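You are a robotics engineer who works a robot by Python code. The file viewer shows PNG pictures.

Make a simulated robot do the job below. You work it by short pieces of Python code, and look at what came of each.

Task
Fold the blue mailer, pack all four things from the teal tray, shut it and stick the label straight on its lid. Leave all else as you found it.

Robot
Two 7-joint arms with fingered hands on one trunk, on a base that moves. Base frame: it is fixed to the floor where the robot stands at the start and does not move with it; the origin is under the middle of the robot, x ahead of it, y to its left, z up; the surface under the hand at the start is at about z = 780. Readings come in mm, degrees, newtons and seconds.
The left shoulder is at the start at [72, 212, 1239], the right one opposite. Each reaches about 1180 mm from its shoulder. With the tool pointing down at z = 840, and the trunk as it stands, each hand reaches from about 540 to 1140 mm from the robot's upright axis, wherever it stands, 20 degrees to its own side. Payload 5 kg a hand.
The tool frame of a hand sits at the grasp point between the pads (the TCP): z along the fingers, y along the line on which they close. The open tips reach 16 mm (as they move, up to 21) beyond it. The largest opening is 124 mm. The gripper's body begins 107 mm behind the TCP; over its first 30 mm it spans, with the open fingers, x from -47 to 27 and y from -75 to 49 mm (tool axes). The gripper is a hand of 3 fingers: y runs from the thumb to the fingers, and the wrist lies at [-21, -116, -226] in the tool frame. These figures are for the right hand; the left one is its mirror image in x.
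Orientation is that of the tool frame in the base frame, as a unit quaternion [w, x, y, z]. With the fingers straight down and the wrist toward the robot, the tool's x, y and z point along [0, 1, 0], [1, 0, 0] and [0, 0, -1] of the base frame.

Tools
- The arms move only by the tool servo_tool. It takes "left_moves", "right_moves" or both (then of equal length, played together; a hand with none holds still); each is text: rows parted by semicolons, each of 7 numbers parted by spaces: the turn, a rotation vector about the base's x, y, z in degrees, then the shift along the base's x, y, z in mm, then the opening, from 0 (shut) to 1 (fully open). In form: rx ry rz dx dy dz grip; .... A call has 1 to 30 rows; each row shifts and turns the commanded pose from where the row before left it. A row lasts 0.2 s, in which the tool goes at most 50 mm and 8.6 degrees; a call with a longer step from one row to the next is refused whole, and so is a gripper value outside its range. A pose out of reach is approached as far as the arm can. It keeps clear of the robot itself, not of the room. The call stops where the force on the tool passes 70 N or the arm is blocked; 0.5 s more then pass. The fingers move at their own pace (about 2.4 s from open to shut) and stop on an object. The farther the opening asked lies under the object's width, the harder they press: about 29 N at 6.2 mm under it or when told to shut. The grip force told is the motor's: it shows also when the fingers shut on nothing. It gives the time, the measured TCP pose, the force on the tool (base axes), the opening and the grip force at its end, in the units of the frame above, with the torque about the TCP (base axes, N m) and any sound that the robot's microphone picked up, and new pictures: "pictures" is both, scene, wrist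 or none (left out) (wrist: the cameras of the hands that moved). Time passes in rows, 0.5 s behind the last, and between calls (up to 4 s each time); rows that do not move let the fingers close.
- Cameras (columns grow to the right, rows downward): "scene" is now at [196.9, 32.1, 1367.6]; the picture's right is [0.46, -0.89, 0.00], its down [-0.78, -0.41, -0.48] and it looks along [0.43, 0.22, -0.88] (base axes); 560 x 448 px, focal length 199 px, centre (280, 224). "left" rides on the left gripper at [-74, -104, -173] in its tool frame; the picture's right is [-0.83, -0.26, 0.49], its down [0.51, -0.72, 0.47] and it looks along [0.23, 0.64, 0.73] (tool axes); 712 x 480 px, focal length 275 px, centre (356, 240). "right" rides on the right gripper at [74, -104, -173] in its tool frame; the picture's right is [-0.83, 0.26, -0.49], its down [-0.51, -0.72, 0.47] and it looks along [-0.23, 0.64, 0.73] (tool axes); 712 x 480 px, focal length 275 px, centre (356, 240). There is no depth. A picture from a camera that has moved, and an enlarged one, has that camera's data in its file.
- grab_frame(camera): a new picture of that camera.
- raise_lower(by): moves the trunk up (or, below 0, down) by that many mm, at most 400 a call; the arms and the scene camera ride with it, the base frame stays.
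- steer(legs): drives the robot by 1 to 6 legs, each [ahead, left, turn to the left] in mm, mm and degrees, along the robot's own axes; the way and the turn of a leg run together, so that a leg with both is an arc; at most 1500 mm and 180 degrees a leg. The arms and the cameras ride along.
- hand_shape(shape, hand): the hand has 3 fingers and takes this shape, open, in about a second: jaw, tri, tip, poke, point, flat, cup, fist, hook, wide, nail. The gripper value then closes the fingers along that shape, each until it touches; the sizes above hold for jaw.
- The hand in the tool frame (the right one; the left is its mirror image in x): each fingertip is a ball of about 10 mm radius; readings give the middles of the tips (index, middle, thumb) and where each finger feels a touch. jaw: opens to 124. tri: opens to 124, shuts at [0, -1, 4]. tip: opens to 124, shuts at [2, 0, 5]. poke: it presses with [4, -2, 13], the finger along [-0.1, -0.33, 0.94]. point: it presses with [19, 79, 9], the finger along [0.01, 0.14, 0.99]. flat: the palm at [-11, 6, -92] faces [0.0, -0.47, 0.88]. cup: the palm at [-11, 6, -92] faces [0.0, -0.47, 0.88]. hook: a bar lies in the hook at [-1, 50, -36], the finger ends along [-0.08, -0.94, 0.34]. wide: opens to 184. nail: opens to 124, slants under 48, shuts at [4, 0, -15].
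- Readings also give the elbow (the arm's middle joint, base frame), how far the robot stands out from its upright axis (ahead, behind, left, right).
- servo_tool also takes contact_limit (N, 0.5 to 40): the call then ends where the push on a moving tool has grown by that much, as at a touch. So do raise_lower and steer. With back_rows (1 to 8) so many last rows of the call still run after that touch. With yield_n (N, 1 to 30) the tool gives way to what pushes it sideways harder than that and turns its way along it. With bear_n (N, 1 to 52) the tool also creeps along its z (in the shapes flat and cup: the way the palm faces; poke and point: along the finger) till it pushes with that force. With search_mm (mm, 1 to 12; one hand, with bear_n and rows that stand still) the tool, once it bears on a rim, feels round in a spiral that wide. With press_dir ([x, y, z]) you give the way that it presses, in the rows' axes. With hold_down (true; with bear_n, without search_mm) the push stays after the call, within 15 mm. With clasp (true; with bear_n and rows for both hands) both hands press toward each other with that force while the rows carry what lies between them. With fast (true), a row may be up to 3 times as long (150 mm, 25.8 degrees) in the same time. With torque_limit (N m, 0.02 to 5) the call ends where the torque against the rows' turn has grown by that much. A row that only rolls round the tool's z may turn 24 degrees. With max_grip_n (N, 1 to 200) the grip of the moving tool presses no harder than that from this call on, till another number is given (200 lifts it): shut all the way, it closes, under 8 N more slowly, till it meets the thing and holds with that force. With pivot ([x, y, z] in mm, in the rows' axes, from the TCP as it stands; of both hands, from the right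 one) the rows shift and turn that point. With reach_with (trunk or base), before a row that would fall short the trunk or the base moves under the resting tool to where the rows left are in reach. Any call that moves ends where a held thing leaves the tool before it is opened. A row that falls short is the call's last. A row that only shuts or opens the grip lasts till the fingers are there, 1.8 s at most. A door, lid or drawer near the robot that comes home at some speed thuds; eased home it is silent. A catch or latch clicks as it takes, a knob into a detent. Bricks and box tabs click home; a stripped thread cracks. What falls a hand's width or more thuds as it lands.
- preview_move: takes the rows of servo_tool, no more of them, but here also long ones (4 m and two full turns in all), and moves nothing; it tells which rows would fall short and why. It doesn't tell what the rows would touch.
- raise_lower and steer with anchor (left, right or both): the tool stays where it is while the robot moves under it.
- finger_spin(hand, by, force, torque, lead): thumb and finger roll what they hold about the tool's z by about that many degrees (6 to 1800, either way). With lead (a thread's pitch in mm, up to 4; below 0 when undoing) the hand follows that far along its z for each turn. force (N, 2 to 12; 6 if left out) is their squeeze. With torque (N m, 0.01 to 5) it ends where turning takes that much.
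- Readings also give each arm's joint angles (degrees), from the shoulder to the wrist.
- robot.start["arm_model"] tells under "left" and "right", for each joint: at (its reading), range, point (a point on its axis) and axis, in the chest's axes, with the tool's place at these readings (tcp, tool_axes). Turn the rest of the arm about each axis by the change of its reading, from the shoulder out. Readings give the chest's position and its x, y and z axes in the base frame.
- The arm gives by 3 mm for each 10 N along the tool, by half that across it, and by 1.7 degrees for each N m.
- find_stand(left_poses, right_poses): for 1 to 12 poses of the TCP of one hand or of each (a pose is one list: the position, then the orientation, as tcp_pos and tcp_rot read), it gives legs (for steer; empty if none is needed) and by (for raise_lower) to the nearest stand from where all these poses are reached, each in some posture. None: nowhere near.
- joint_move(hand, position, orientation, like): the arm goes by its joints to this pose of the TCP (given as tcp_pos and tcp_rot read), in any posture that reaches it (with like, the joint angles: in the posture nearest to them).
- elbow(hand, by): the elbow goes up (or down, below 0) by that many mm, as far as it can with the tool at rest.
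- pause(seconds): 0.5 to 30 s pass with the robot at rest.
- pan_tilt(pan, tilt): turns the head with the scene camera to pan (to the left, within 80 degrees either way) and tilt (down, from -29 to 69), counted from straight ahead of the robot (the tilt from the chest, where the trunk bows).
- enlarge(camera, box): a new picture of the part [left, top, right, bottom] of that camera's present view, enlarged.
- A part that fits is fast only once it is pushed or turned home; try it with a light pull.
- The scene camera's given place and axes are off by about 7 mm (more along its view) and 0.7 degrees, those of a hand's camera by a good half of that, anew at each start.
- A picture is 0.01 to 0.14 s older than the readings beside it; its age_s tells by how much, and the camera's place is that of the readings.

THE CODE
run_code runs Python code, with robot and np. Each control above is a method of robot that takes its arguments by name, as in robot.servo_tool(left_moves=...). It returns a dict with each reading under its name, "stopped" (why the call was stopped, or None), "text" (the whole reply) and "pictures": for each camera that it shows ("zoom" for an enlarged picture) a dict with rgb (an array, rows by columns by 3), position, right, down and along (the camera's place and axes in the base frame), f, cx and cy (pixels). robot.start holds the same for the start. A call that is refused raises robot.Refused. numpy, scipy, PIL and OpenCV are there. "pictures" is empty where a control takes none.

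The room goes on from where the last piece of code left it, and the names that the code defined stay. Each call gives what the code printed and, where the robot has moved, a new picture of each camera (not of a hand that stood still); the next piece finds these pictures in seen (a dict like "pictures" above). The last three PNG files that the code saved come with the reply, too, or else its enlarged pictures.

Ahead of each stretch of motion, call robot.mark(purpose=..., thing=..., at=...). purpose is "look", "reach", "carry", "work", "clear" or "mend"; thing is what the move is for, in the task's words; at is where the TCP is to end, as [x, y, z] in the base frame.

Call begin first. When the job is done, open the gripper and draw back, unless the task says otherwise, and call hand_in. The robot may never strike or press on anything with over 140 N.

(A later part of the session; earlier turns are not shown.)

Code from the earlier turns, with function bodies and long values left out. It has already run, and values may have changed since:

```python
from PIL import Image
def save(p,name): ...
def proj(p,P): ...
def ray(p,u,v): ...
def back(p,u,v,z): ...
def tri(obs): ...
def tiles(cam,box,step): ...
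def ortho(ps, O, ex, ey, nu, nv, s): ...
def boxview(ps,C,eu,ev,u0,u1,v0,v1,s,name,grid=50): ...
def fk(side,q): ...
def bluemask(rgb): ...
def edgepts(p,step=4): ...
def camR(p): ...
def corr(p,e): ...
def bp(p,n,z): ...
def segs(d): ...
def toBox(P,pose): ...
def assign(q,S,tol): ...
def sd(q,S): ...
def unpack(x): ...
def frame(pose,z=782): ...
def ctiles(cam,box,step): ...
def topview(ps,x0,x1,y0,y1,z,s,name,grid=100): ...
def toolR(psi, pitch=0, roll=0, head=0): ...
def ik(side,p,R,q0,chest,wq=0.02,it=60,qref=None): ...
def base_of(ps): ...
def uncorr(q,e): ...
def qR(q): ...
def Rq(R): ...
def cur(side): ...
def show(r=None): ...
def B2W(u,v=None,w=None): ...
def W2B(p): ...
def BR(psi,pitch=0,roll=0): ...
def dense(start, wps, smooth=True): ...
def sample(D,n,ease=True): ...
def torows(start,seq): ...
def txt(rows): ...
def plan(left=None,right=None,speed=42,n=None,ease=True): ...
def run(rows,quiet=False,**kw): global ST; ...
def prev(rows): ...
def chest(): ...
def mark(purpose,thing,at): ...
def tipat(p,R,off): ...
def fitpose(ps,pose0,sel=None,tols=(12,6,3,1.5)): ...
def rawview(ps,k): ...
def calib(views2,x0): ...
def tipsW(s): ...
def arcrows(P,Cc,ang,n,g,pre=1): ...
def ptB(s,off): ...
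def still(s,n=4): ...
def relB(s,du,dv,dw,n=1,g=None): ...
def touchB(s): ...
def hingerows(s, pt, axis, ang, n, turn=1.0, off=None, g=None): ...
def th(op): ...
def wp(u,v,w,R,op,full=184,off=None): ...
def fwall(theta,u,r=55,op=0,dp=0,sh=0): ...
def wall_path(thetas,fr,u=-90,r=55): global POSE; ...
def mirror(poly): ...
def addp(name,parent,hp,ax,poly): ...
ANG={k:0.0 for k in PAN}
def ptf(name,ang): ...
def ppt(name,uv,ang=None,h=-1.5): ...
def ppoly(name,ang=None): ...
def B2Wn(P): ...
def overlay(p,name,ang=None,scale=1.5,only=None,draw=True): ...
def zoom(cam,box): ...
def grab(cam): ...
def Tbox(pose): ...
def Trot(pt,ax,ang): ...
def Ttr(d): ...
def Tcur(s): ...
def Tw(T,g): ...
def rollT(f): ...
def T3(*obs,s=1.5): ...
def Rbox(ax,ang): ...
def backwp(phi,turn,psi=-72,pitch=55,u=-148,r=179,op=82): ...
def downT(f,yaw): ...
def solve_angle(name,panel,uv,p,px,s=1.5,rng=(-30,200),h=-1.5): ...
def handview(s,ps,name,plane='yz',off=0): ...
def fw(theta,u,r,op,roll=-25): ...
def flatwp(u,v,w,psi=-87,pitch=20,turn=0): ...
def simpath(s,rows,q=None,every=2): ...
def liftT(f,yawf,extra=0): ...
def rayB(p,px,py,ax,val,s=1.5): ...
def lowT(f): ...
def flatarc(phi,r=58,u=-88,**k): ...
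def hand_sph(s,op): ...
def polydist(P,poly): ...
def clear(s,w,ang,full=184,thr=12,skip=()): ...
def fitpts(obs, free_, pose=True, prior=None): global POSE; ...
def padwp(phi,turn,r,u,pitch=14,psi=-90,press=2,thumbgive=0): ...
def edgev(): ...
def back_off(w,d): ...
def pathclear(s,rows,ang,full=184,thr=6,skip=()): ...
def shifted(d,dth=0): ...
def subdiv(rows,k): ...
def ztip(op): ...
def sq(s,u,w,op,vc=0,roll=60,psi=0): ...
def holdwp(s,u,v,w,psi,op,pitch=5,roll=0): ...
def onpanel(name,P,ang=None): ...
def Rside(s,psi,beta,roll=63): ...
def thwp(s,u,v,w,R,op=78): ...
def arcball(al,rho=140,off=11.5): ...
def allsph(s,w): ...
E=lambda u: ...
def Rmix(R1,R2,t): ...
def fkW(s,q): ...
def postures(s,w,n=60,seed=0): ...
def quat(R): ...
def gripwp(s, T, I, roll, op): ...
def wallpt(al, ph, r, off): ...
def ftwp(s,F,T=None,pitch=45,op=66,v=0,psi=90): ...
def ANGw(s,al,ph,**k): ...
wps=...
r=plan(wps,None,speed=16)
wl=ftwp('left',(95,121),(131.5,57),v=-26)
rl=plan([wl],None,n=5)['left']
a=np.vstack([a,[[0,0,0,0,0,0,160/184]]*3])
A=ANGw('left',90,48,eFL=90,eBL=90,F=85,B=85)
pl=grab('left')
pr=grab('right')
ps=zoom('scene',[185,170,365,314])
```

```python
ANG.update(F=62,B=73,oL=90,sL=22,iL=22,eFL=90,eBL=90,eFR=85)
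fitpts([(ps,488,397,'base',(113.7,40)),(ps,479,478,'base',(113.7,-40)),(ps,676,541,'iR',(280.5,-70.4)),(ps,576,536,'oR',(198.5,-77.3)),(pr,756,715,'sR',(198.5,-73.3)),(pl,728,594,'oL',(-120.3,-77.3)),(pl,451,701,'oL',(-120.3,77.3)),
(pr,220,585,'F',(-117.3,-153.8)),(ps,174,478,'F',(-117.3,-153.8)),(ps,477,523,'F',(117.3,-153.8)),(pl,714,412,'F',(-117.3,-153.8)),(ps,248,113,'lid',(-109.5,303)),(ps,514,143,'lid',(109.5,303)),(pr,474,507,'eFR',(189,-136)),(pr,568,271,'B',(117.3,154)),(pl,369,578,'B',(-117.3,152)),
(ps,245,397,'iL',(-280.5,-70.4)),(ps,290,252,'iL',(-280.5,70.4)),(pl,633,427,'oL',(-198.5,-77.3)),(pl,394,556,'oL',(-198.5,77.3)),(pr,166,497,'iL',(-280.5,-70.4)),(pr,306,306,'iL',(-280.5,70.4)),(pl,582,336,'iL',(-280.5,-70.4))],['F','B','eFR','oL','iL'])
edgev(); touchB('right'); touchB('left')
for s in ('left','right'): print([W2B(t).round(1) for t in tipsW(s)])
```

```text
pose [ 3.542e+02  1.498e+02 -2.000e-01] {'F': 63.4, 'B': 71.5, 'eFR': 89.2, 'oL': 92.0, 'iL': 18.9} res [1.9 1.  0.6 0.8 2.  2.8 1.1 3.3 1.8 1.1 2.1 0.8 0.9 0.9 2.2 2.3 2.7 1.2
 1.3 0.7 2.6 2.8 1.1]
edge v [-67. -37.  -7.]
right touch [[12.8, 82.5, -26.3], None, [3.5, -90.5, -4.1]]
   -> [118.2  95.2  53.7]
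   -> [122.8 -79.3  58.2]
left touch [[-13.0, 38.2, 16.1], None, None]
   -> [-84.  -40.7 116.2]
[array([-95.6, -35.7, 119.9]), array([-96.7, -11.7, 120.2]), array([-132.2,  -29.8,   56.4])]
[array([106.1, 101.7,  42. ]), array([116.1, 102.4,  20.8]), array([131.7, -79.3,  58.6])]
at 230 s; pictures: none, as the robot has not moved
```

```python
w1=ftwp('left',wallpt(91,55,47,13),(131,54),v=-20); w2=ftwp('left',wallpt(90,68,47,13),(131,50),v=-17)
print(w1[2]*184,w2[2]*184)
rl=plan([w1,w2],None,n=6)['left']
mark('work','left side wall of the blue mailer',w2[0])
run({'left':rl},contact_limit=9); touchB('left'); touchB('right')
R1=gripwp('right',(143,-96,48),(121,108,41),66,184); R2=gripwp('right',(140,-106,27),(124,102,38),66,184); R3=gripwp('right',(125,-106,25),(116,100,37),66,184)
r=plan(None,[R1,R2,R3],speed=9); r['right'][:,6]=1; print(len(r['right']))
mark('mend','front and back walls of the blue mailer',R3[0])
run(r); touchB('right'); touchB('left'); print([W2B(t).round(1) for t in tipsW('right')])
pl=grab('left'); pr=grab('right'); ps=zoom('scene',[185,170,365,314])
A=ANGw('left',90,68,eFL=100,eBL=100,eFR=70)
overlay(ps,'a.png',A); overlay(pr,'c.png',A); z=zoom('scene',[270,232,320,287]); Image.fromarray(z['rgb']).save('b.png')
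```

```text
59.504735320454245 60.40272021532704
t 232.2 stopped: None
  left [334.1 256.5 868. ] box [-106.6  -20.5   85. ] F [-0.4, 2.6, 2.6] T [-0.12, -0.03, -0.03] open 60.5 0.0 q [34, 40, -31, 79, 133, -82, -98] elb [-79, 530, 1010]
  right [362.6  39.6 825. ] box [110.1   8.9  42. ] F [0.2, -1.8, -0.8] T [0.02, 0.02, -0.05] open 171.2 4.6 q [24, 46, -45, 107, 62, -16, 55] elb [-3, -513, 1010]
   | left_fingertips: [[-8.3, 39.2, 4.7], [16.5, 42.2, 5.1], [-0.4, -41.4, 3.8]]
   | left_touch: [-, [10.6, 40.2, 16.3], -]
   | right_fingertips: [[7.3, 91.7, -10.5], [-15.6, 94.0, -12.1], [-0.2, -92.9, -12.2]]
   | right_touch: [[12.8, 80.7, -27.6], -, [4.4, -90.7, -3.4]]
   | left joints allow a turn about the tool's z of: [90.0, -80.0]
left touch [None, [10.6, 40.2, 16.3], None]
   -> [-68.2  -9.8 105. ]
right touch [[12.8, 80.7, -27.6], None, [4.4, -90.7, -3.4]]
   -> [119.9  93.6  54.9]
   -> [122.2 -79.6  58.6]
13
t 235.2 stopped: None
  left [336.  256.5 868.9] box [-106.7  -18.6   85.9] F [0.1, 0.5, 1.8] T [-0.1, -0.03, 0.02] open 59.5 0.1 q [34, 40, -31, 79, 133, -82, -98] elb [-79, 530, 1010]
  right [351.6  43.8 804.1] box [106.   -2.1  21.1] F [0.6, -0.1, -0.1] T [0.02, -0.01, 0.0] open 183.5 0.0 q [13, 39, -36, 107, 50, -11, 53] elb [-67, -480, 965]
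   | left_fingertips: [[-8.3, 39.2, 4.7], [15.3, 39.6, 4.7], [-0.4, -41.4, 3.8]]
   | left_touch: [-, [10.1, 36.6, 15.7], -]
   | right_fingertips: [[8.3, 100.7, -18.7], [-15.9, 101.6, -17.9], [-0.1, -103.1, -19.4]]
   | right_touch: [[11.5, 92.2, -23.1], -, -]
   | right joints allow a turn about the tool's z of: [150.0, -360.0]
right touch [[11.5, 92.2, -23.1], None, None]
   -> [120.1  90.1  42.7]
left touch [None, [10.1, 36.6, 15.7], None]
   -> [-71.   -8.3 103.6]
[array([117.2,  98.6,  38.1]), array([126.3, 100.1,  15.8]), array([ 126.2, -104.9,   27.1])]
at 235 s; pictures: scene, right, left, a.png, c.png, b.png
```

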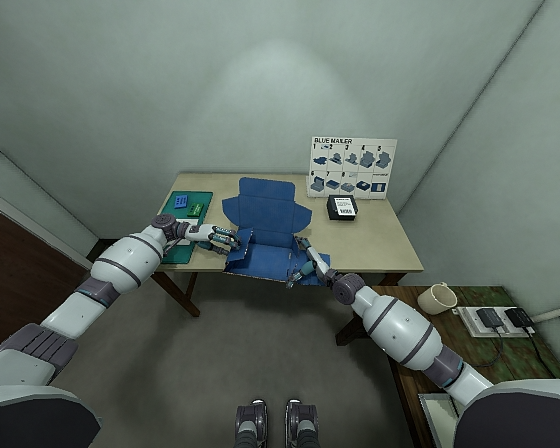

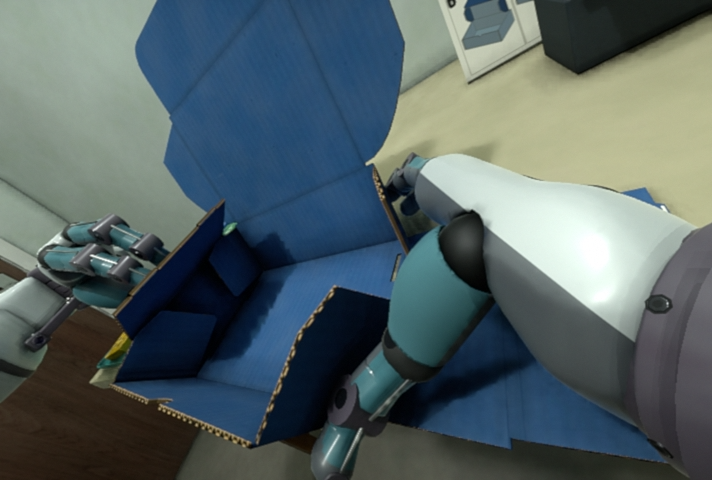

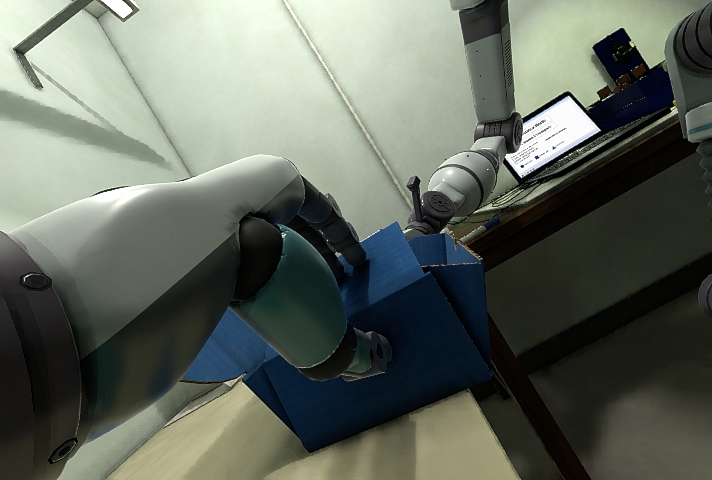

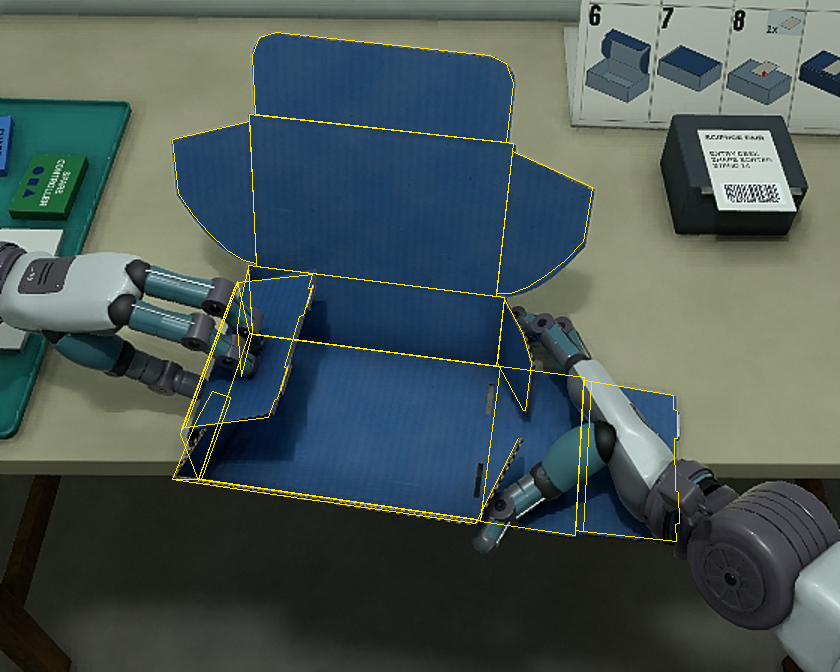

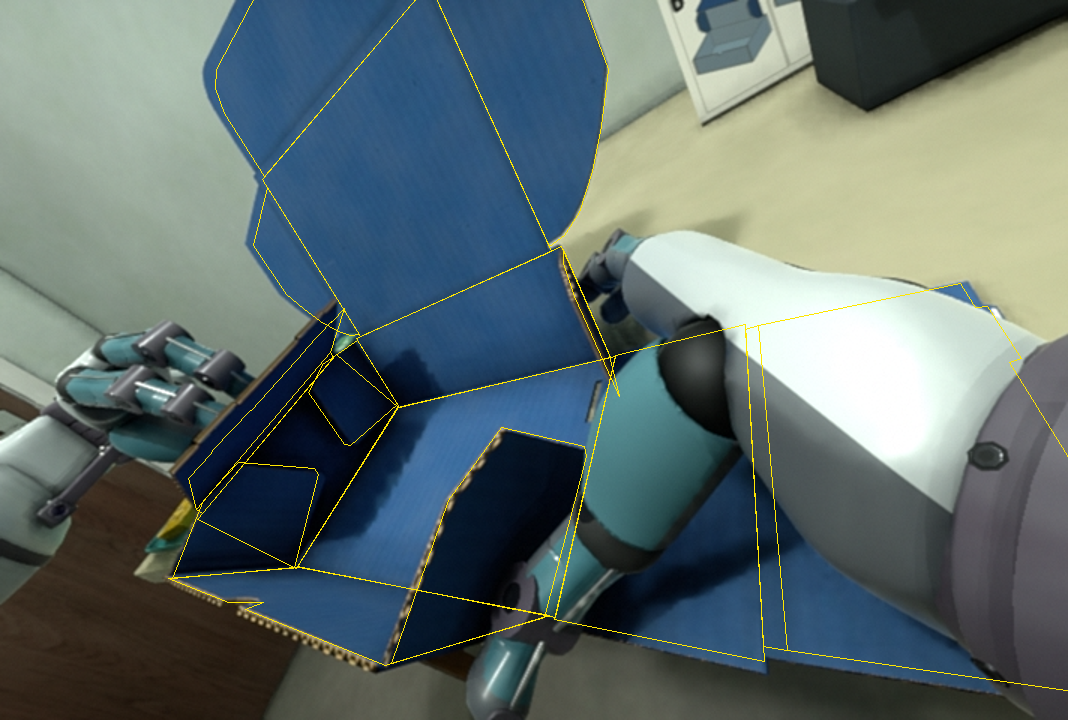

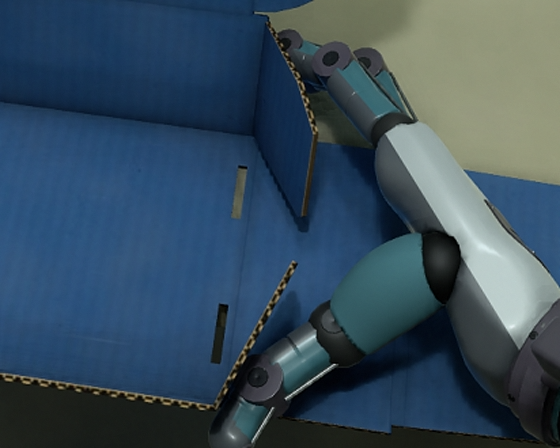

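```python
a=np.vstack([relB('right',-3,0,0,1),relB('right',3,1,7,8)]); a[1:,6]=np.linspace(180,159,8)/184
a=np.vstack([a,[[0,0,0,0,0,0,159/184]]*4])
mark('work','front and back walls of the blue mailer',cur('right')[0]+a[:,3:6].sum(0))
run({'right':a},max_grip_n=14); touchB('right'); touchB('left'); print([W2B(t).round(1) for t in tipsW('right')])
pl=grab('left'); pr=grab('right'); ps=zoom('scene',[185,170,365,314])
A=ANGw('left',90,68,eFL=90,eBL=90,eFR=75,F=85,B=87)
overlay(ps,'a.png',A); overlay(pr,'c.png',A); z=zoom('scene',[270,232,320,287]); Image.fromarray(z['rgb']).save('b.png')
```

```text
t 239.0 stopped: None
  left [335.7 256.8 868.7] box [-107.   -18.9   85.7] F [1.7, 3.2, 2.3] T [0.02, -0.07, 0.03] open 60.1 0.1 q [34, 41, -31, 79, 133, -82, -97] elb [-78, 532, 1014]
  right [352.1  44.1 811.2] box [105.7  -1.6  28.2] F [-0.9, -1.7, -0.6] T [0.03, -0.02, 0.12] open 172.4 5.2 q [13, 39, -36, 108, 50, -12, 54] elb [-70, -482, 966]
   | left_mean force: [0.91, 2.61, 2.61]
   | left_fingertips: [[-8.3, 39.2, 4.7], [14.4, 40.4, 5.3], [-0.4, -41.4, 3.8]]
   | left_touch: [-, [10.1, 38.1, 15.2], [-0.7, -35.9, 10.4]]
   | right_mean force: [-0.35, -2.02, -1.79]
   | right_fingertips: [[8.0, 92.5, -13.4], [-15.8, 94.1, -12.3], [-1.9, -94.1, -13.0]]
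   | right_touch: [[11.1, 84.2, -22.3], -, [1.6, -88.1, -7.2]]
   | right joints allow a turn about the tool's z of: [150.0, -360.0]
right touch [[11.1, 84.2, -22.3], None, [1.6, -88.1, -7.2]]
   -> [119.   82.6  49. ]
   -> [114.3 -89.6  30.9]
left touch [None, [10.1, 38.1, 15.2], [-0.7, -35.9, 10.4]]
   -> [-70.7  -8.6 104.7]
   -> [-122.5  -19.7   51.7]
[array([111.9,  90.8,  42.7]), array([120.4,  93.1,  20.5]), array([121.2, -95.3,  30. ])]
at 239 s; pictures: scene, right, a.png, c.png, b.png
```

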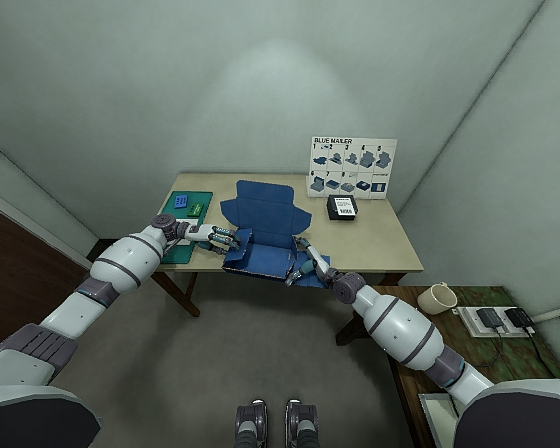

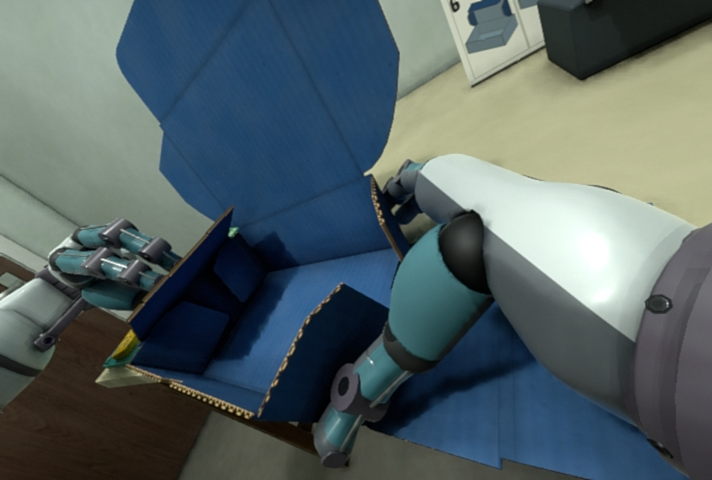

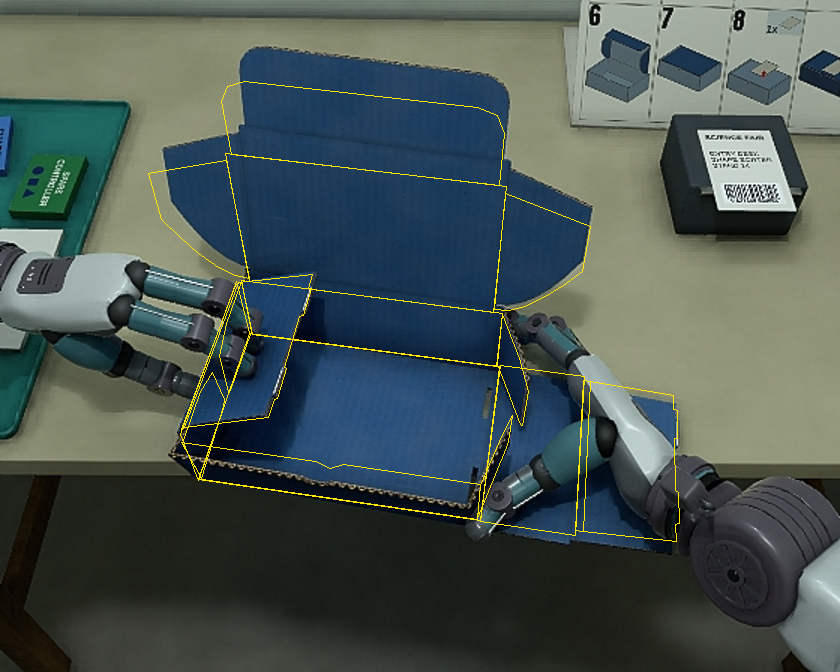

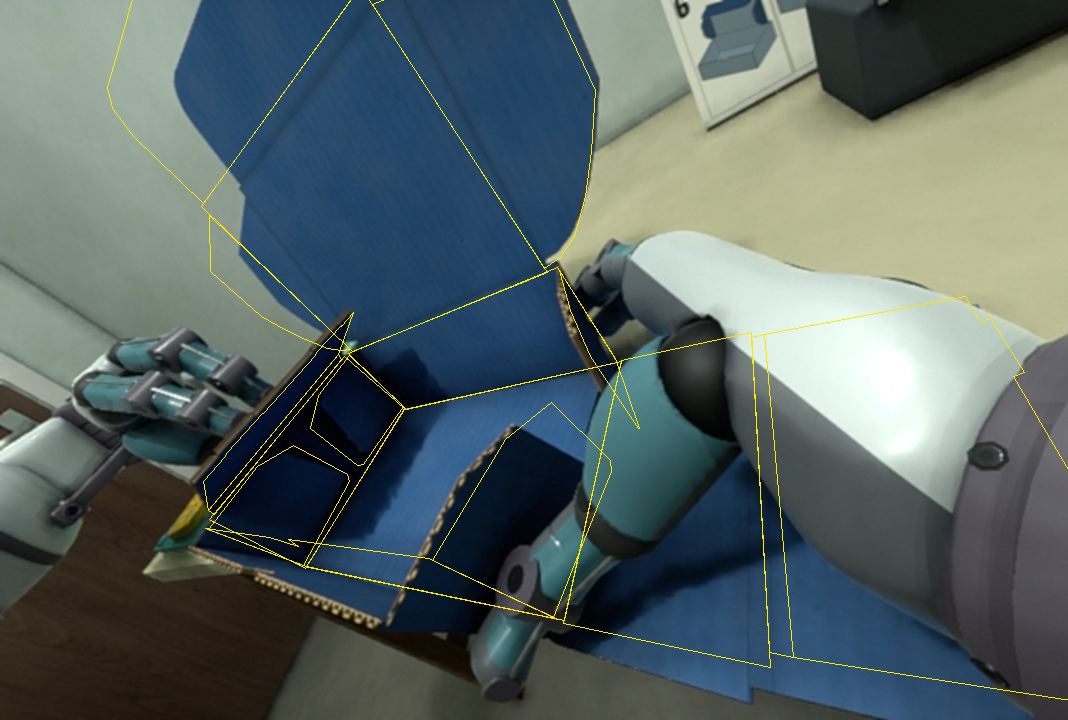

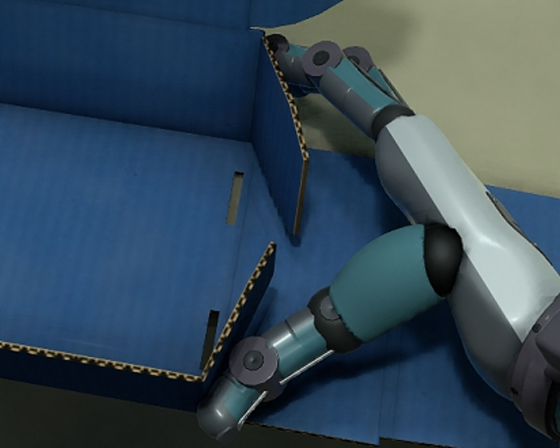

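```python
a=relB('right',2,1,2,4); a[:,6]=np.linspace(157,151,4)/184
a=np.vstack([a,[[0,0,0,0,0,0,151/184]]*5])
run({'right':a},max_grip_n=16); touchB('right'); touchB('left'); print([W2B(t).round(1) for t in tipsW('right')])
pl=grab('left'); pr=grab('right'); ps=zoom('scene',[185,170,365,314])
overlay(ps,'a.png',A,draw=False); overlay(pr,'c.png',A,draw=False); overlay(pl,'b.png',A,draw=False)
```

```text
t 241.6 stopped: None
  left [334.4 256.8 868.1] box [-106.9  -20.2   85.1] F [1.1, 1.2, 1.6] T [-0.02, -0.01, -0.02] open 60.1 0.0 q [34, 41, -31, 79, 133, -82, -98] elb [-77, 530, 1012]
  right [351.3  41.2 814.2] box [108.6  -2.4  31.2] F [-0.7, -1.1, -1.7] T [0.02, -0.06, 0.2] open 172.0 5.2 q [13, 39, -36, 108, 50, -12, 54] elb [-64, -484, 970]
   | left_mean force: [0.41, 1.8, 1.9]
   | left_fingertips: [[-8.3, 39.2, 4.7], [16.4, 39.6, 4.5], [-0.4, -41.4, 3.8]]
   | left_touch: [-, [9.2, 37.5, 16.3], [-0.6, -35.5, 11.2]]
   | right_mean force: [-0.74, -1.44, -1.22]
   | right_fingertips: [[7.9, 92.8, -12.1], [-15.8, 94.1, -12.3], [-1.9, -94.1, -13.0]]
   | right_touch: [[10.9, 83.5, -20.8], -, [1.9, -87.8, -7.2]]
   | right joints allow a turn about the tool's z of: [150.0, -360.0]
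right touch [[10.9, 83.5, -20.8], None, [1.9, -87.8, -7.2]]
   -> [120.5  81.1  51.2]
   -> [117.2 -90.1  34.1]
left touch [None, [9.2, 37.5, 16.3], [-0.6, -35.5, 11.2]]
   -> [-70.2 -10.8 102.9]
   -> [-121.6  -20.9   50.9]
[array([113.5,  90.3,  45.2]), array([123.2,  92.4,  23.6]), array([124.2, -96.1,  32.9])]
at 242 s; pictures: scene, a.png, c.png, b.png
```

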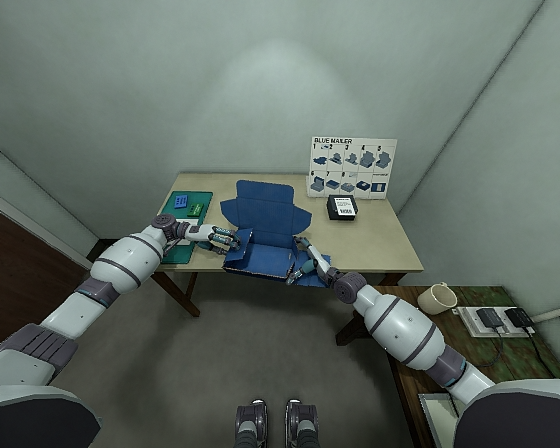

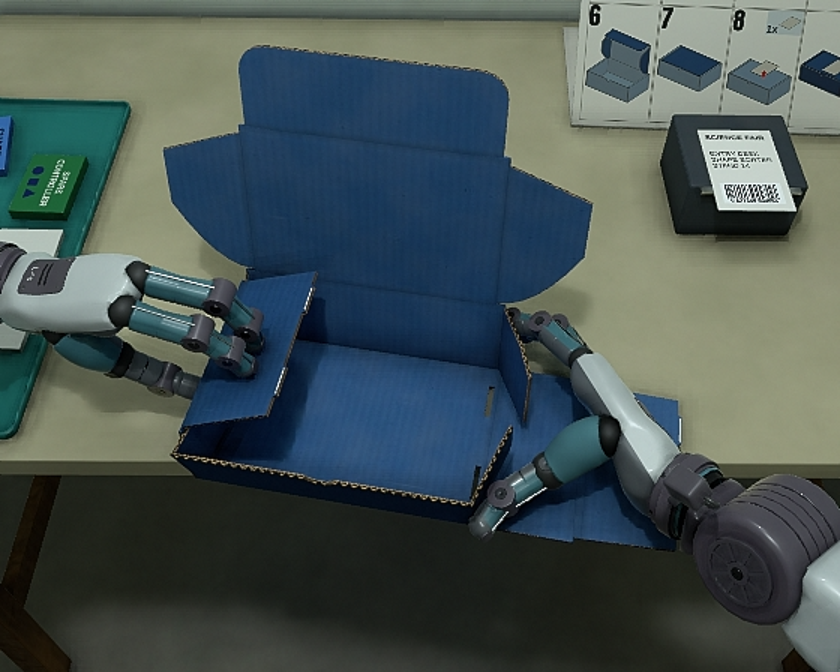

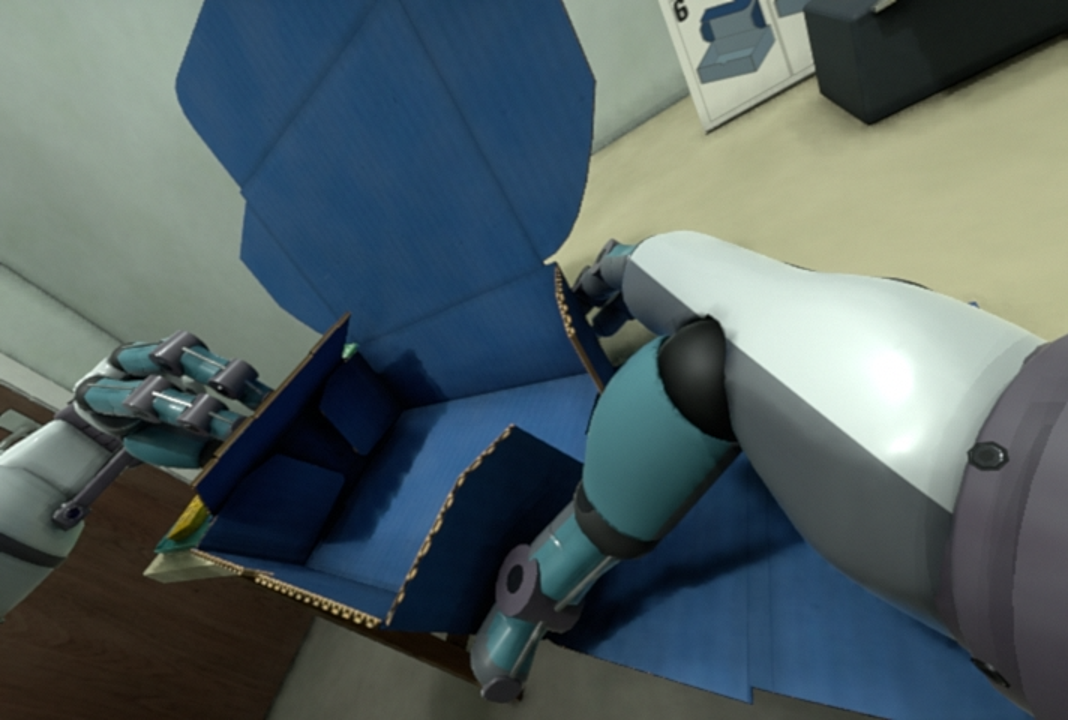

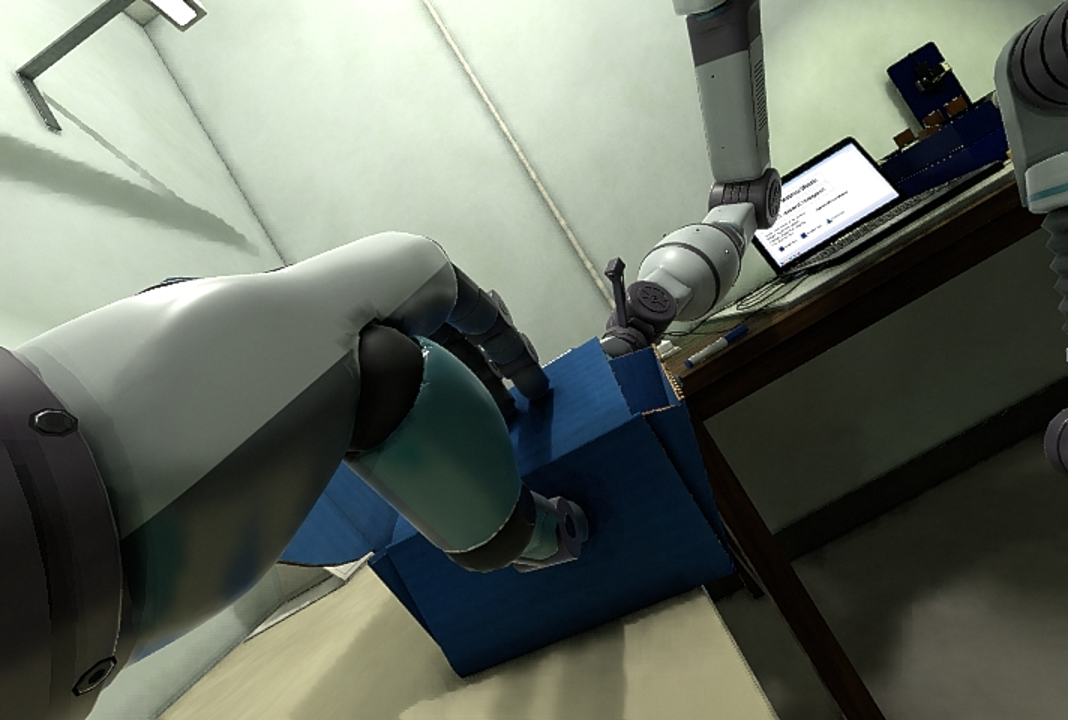

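```python
a=np.array([[0,0,0,0,0,0,150/184]]*4)
run({'right':a},max_grip_n=200); touchB('right'); touchB('left'); print([W2B(t).round(1) for t in tipsW('right')])
pl=grab('left'); pr=grab('right'); ps=zoom('scene',[185,170,365,314])
overlay(ps,'a.png',A,draw=False); overlay(pr,'c.png',A,draw=False); overlay(pl,'b.png',A,draw=False)
```

```text
t 242.6 stopped: None
  left [334.6 257.  868.2] box [-107.2  -20.    85.2] F [2.6, 2.0, 2.4] T [-0.07, -0.03, 0.04] open 59.5 0.1 q [34, 41, -31, 79, 133, -82, -97] elb [-77, 530, 1012]
  right [351.3  41.2 814.1] box [108.6  -2.4  31.1] F [-1.2, -1.9, -0.9] T [-0.01, -0.04, 0.15] open 172.0 5.3 q [13, 39, -36, 108, 50, -12, 54] elb [-64, -484, 970]
   | left_mean force: [1.06, 2.01, 2.21]
   | left_fingertips: [[-8.3, 39.2, 4.7], [14.7, 39.2, 4.9], [-0.4, -41.4, 3.8]]
   | left_touch: [-, [8.8, 38.1, 16.3], [-1.6, -34.6, 10.7]]
   | right_mean force: [-0.65, -1.77, -1.38]
   | right_fingertips: [[7.9, 92.8, -12.1], [-15.8, 94.1, -12.3], [-1.9, -94.1, -13.0]]
   | right_touch: [[11.0, 83.0, -21.3], -, [1.5, -88.3, -7.1]]
   | right joints allow a turn about the tool's z of: [150.0, -360.0]
right touch [[11.0, 83.0, -21.3], None, [1.5, -88.3, -7.1]]
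   -> [121.1  80.6  51.4]
   -> [117.2 -90.6  33.7]
left touch [None, [8.8, 38.1, 16.3], [-1.6, -34.6, 10.7]]
   -> [-70.  -11.  103.5]
   -> [-121.5  -21.7   52. ]
[array([113.6,  90.3,  45. ]), array([123.3,  92.3,  23.4]), array([124.1, -96.1,  32.9])]
at 243 s; pictures: scene, a.png, c.png, b.png
```

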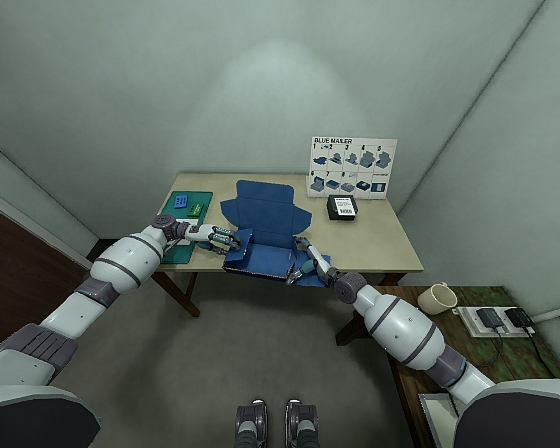

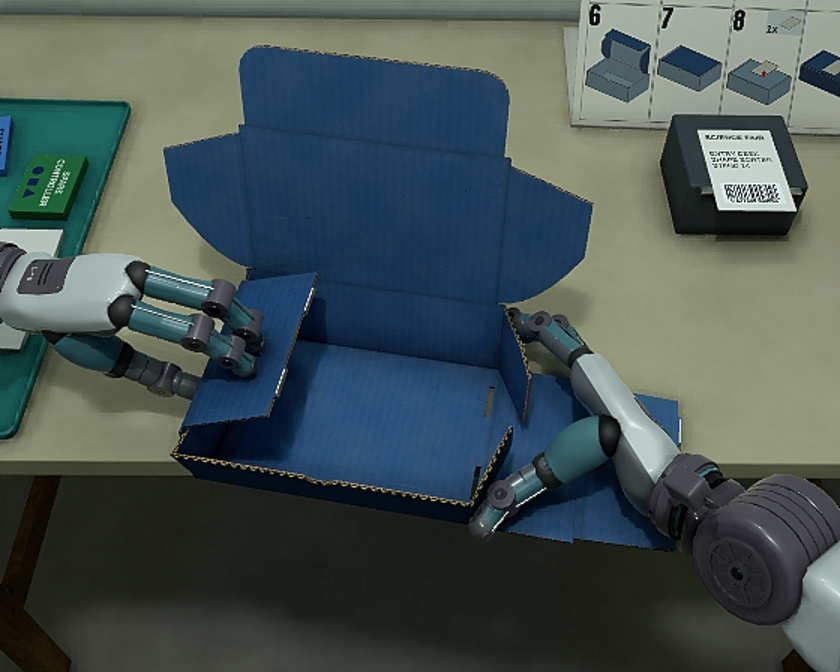

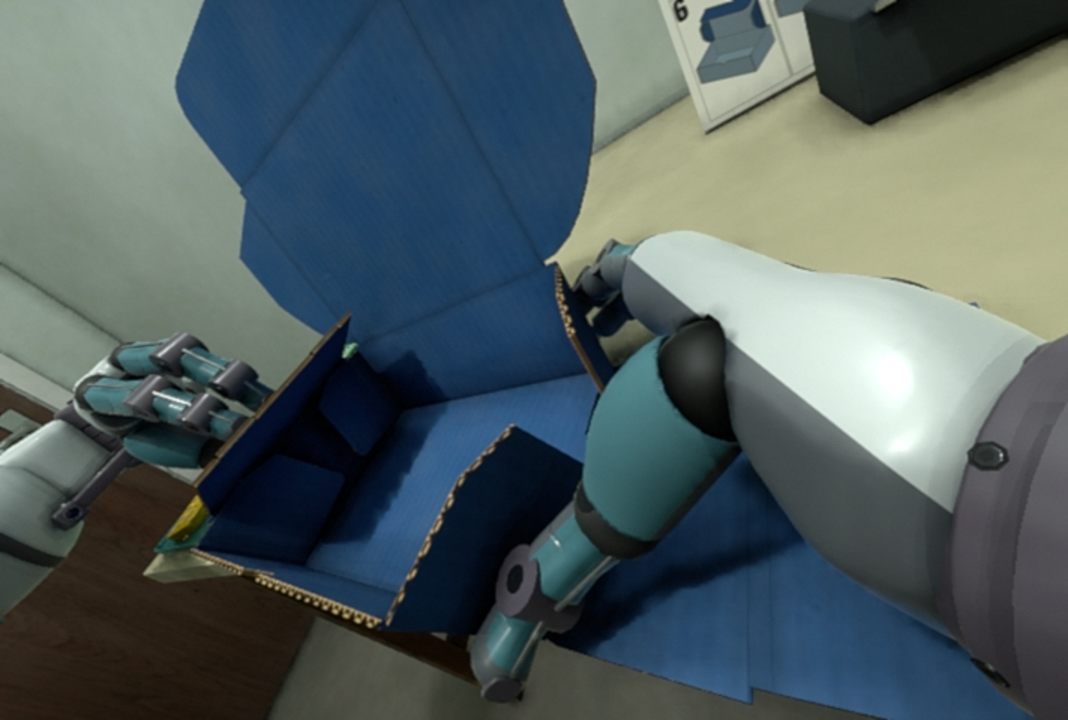

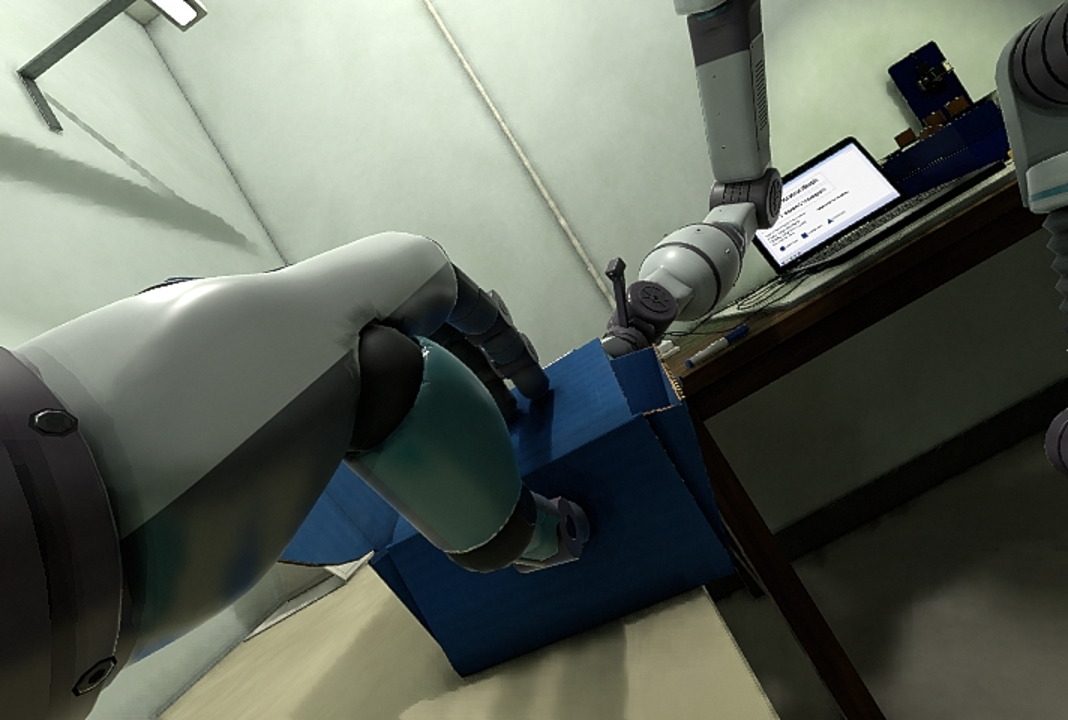

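```python
ANG.update(F=76,B=78,oL=90,sL=34,iL=34,eFL=95,eBL=95,eFR=68)
fitpts([(ps,490,402,'base',(113.7,40)),(ps,673,551,'iR',(280.5,-70.4)),(ps,571,542,'oR',(198.5,-77.3)),(pr,751,702,'oR',(198.5,-77.3)),(ps,678,400,'iR',(280.5,70.4)),(pl,733,572,'oL',(-120.3,-77.3)),(pl,462,678,'oL',(-120.3,77.3)),
(pr,195,552,'F',(-117.3,-153.8)),(ps,173,456,'F',(-117.3,-153.8)),(ps,471,505,'F',(117.3,-153.8)),(pl,682,402,'F',(-117.3,-153.8)),(pr,384,624,'F',(117.3,-153.8)),(ps,239,125,'lid',(-109.5,303)),(ps,511,158,'lid',(109.5,303)),(pr,512,426,'eFR',(189,-136)),(pr,556,263,'B',(117.3,154)),(pl,369,563,'B',(-117.3,152)),
(ps,268,416,'iL',(-280.5,-70.4)),(ps,316,273,'iL',(-280.5,70.4)),(pl,641,413,'oL',(-198.5,-77.3)),(pl,386,546,'oL',(-198.5,77.3)),(pr,193,487,'iL',(-280.5,-70.4)),(pr,349,314,'iL',(-280.5,70.4)),(pl,599,338,'iL',(-280.5,-70.4)),(pr,343,472,'eFL',(-189,-136)),(pr,320,405,'eBL',(-189,136))],['F','B','eFR','oL','iL','eFL','eBL'])
edgev(); touchB('right'); touchB('left')
for s in ('left','right'): print([W2B(t).round(1) for t in tipsW(s)])
overlay(pr,'c.png',ANG)
```

```text
pose [352.6 151.6  -1.8] {'F': 75.9, 'B': 76.9, 'eFR': 79.8, 'oL': 92.6, 'iL': 28.3, 'eFL': 128.9, 'eBL': 103.6} res [ 2.5  1.1  0.8  2.9  4.   3.2  1.2  1.6  1.2  0.8  1.9  6.3  3.6  1.5
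  0.1  4.4  1.9  1.4  0.9  1.3  1.4  3.1  1.7  0.7 44.7  1.7]
edge v [-71. -36.  -1.]
right touch [[11.0, 83.0, -21.3], None, [1.5, -88.3, -7.1]]
   -> [120.6  85.5  51.4]
   -> [121.3 -85.8  33.7]
left touch [None, [8.8, 38.1, 16.3], [-1.6, -34.6, 10.7]]
   -> [-68.  -11.3 103.5]
   -> [-119.1  -23.4   52. ]
[array([-75.5, -28.6, 111.9]), array([-76.1,  -5.6, 111.8]), array([-128.8,  -22.5,   51.3])]
[array([112.9,  94.9,  45. ]), array([122.5,  97.2,  23.4]), array([128.4, -91.2,  32.9])]
at 243 s; pictures: c.png
```

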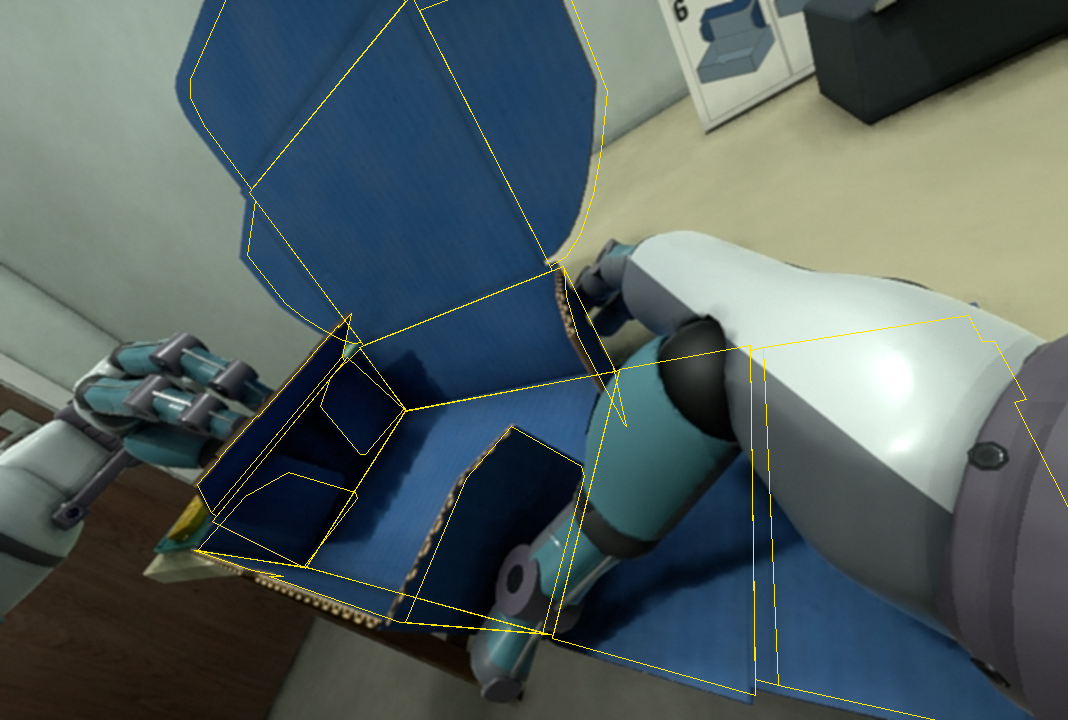

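```python
ANG.update(eFL=97)
ws=[ftwp('left',wallpt(92,b,47,o),(129.2,tw),v=-14) for b,o,tw in ((72,12.5,50),(84,12.5,48),(96,12,46))]
print([round(w[2]*184) for w in ws])
r=plan(ws,None,n=8)
mark('work','left side wall of the blue mailer',ws[-1][0])
run(r,contact_limit=12); touchB('left'); touchB('right'); print([W2B(t).round(1) for t in tipsW('left')])
pl=grab('left'); pr=grab('right'); ps=zoom('scene',[185,170,365,314])
A=ANGw('left',92,96)
overlay(ps,'a.png',A,only=['base','F','B','oL','iL']); z=zoom('right',[90,190,330,400]); Image.fromarray(np.clip(z['rgb']*2.2,0,255).astype(np.uint8)).save('c.png'); overlay(pl,'b.png',A,draw=False)
```

```text
[60, 58, 55]
t 244.6 stopped: None
  left [338.5 250.  856.2] box [-98.  -17.2  73.2] F [-1.0, 1.7, 7.8] T [-0.31, -0.11, 0.03] open 56.4 0.0 q [39, 44, -38, 87, 119, -76, -89] elb [-60, 554, 1042]
  right [351.2  41.  814.1] box [110.5   2.   31.1] F [0.1, -1.7, -2.5] T [0.06, -0.01, 0.1] open 171.4 4.8 q [13, 39, -36, 108, 50, -12, 54] elb [-64, -481, 971]
   | left_fingertips: [[-8.7, 36.9, 4.8], [16.1, 37.9, 4.3], [-0.7, -38.9, 3.5]]
   | left_touch: [-, [16.3, 35.8, 15.2], -]
   | right_fingertips: [[7.9, 92.8, -12.1], [-15.8, 94.1, -12.3], [-1.7, -92.9, -13.4]]
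   | right_touch: [[11.5, 83.8, -22.9], -, [2.2, -88.7, -6.0]]
   | left joints allow a turn about the tool's z of: [110.0, -60.0]
left touch [None, [16.3, 35.8, 15.2], None]
   -> [-59.6  -0.9  79.3]
right touch [[11.5, 83.8, -22.9], None, [2.2, -88.7, -6.0]]
   -> [122.1  86.2  52.4]
   -> [120.1 -86.4  33.9]
[array([-64.1, -25.9,  88.6]), array([-63.5,  -1.1,  89.6]), array([-129.1,  -17.8,   49.7])]
at 245 s; pictures: scene, left, a.png, c.png, b.png
```

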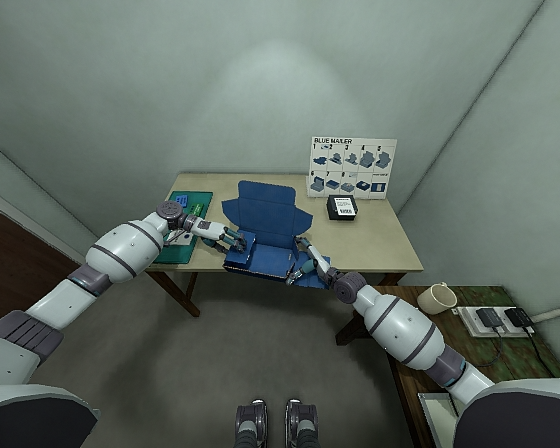

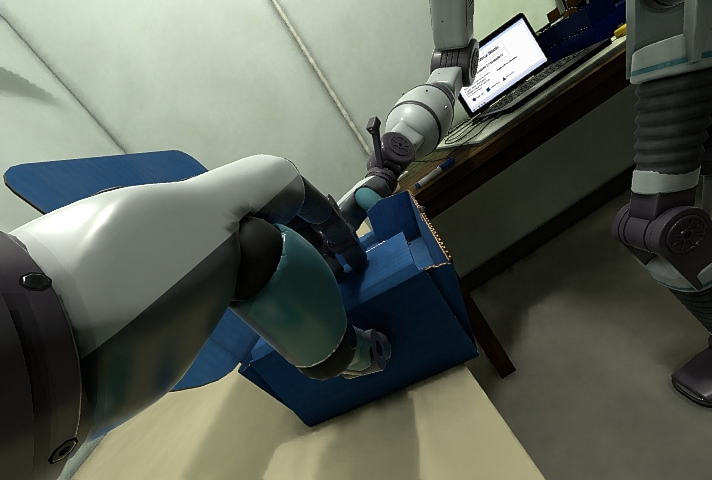

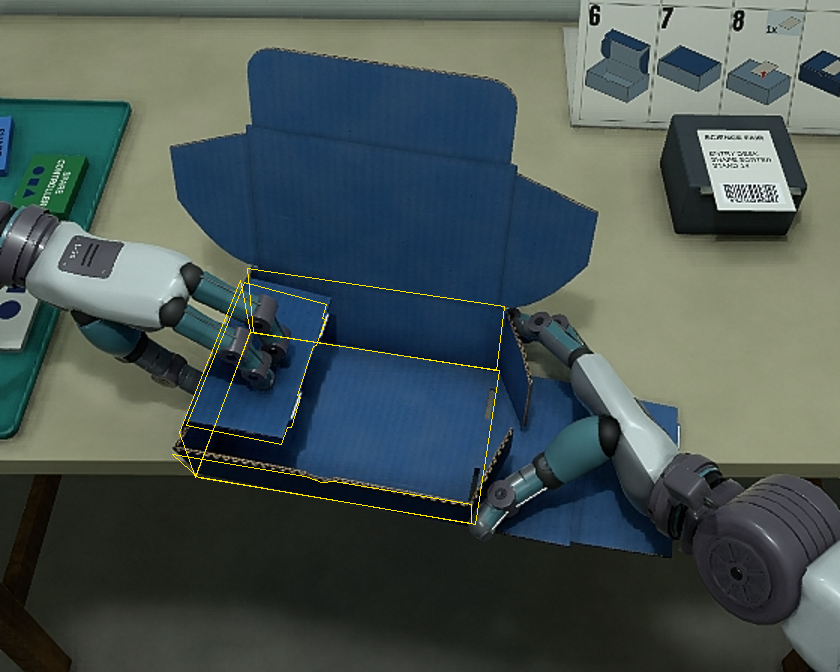

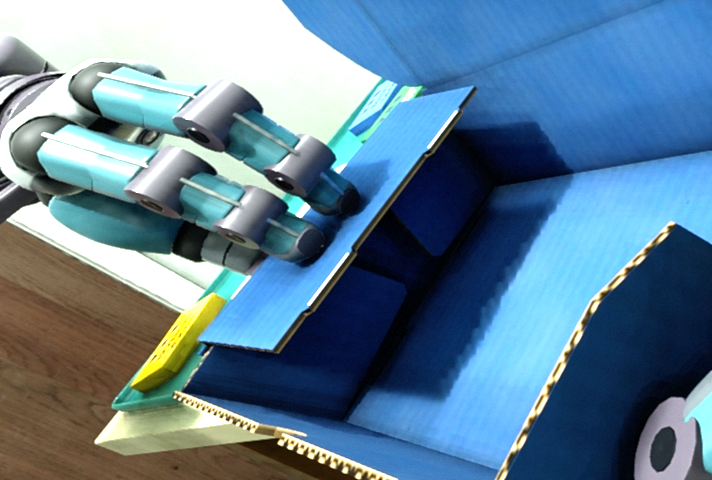

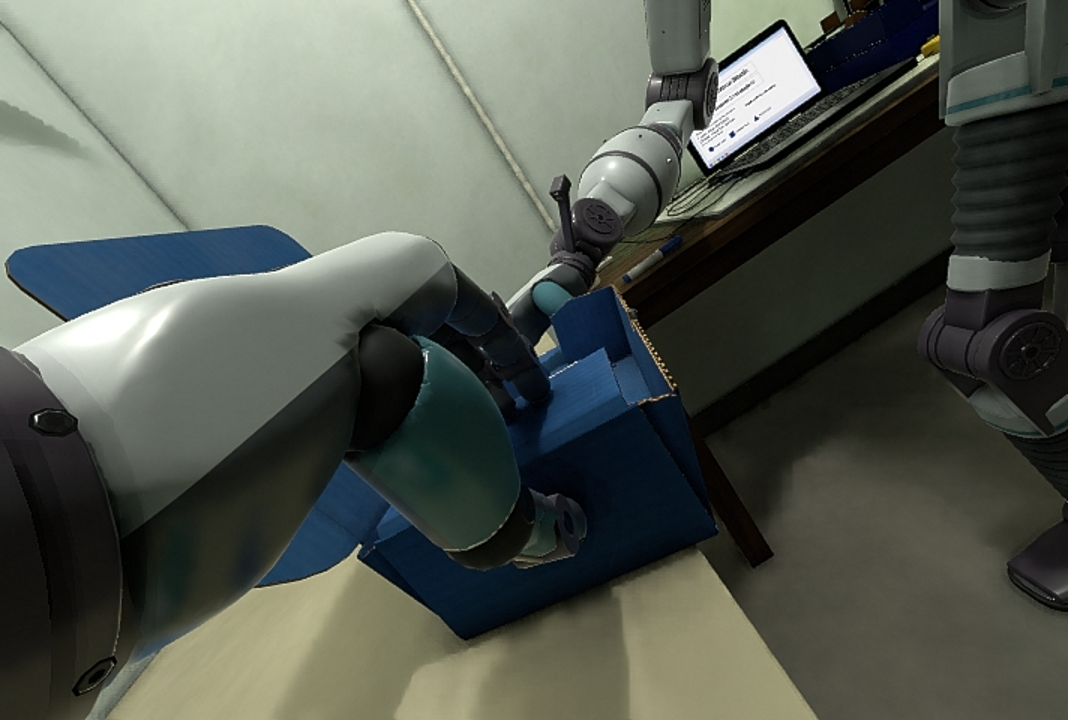

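```python
ws=[ftwp('left',wallpt(92,b,47,o),(129.2,tw),v=-13) for b,o,tw in ((104,12,45),(114,11.5,44),(126,11,42))]
print([round(w[2]*184) for w in ws])
r=plan(ws,None,n=8)
mark('work','left side wall of the blue mailer',ws[-1][0])
run(r,contact_limit=14); touchB('left'); touchB('right'); print([W2B(t).round(1) for t in tipsW('left')])
pl=grab('left'); pr=grab('right'); ps=zoom('scene',[185,170,365,314])
A=ANGw('left',92,126)
overlay(ps,'a.png',A,only=['base','F','B','oL','iL']); z=zoom('right',[90,190,330,400]); Image.fromarray(np.clip(z['rgb']*2.2,0,255).astype(np.uint8)).save('c.png'); overlay(pl,'b.png',A,draw=False)
```

```text
[53, 48, 43]
t 246.1 stopped: stopped in row 5 (left hand): the force on the tool changed by as much as was asked; the commanded pose now lies on the row's line, as far along as the tool got
  left [339.6 253.  856.7] box [-101.   -16.2   73.7] F [0.0, 0.8, 3.8] T [-0.12, -0.02, 0.02] open 53.4 5.0 q [40, 45, -39, 89, 115, -75, -86] elb [-59, 563, 1048]
  right [351.4  41.1 811.7] box [110.4   2.2  28.7] F [0.4, -2.0, -2.0] T [0.06, 0.02, 0.01] open 170.7 5.0 q [13, 40, -36, 108, 51, -12, 54] elb [-62, -486, 968]
   | left_fingertips: [[-8.0, 35.8, 4.9], [16.1, 37.9, 4.3], [1.0, -32.8, 2.6]]
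   | left_touch: [[-7.7, 30.4, 12.4], [17.8, 34.7, 14.7], [-1.0, -25.0, 6.6]]
   | right_fingertips: [[7.7, 91.9, -11.8], [-16.7, 92.5, -11.2], [-0.9, -94.2, -12.4]]
   | right_touch: [[11.1, 83.5, -23.4], -, [3.9, -89.3, -5.5]]
   | left joints allow a turn about the tool's z of: [110.0, -220.0]
   | stopped in row 5 (left hand): the force on the tool changed by as much as was asked; the commanded pose now lies on the row's line, as far along as the tool got
left touch [[-7.7, 30.4, 12.4], [17.8, 34.7, 14.7], [-1.0, -25.0, 6.6]]
   -> [-68.3 -24.   76.3]
   -> [-63.4   1.5  76.3]
   -> [-120.3  -17.    56.5]
right touch [[11.1, 83.5, -23.4], None, [3.9, -89.3, -5.5]]
   -> [122.2  86.2  50. ]
   -> [119.3 -86.8  32.8]
[array([-66.9, -24.3,  85.4]), array([-65.2,  -0.2,  87.1]), array([-129.1,  -15. ,   56.6])]
at 246 s; pictures: scene, left, a.png, c.png, b.png
```

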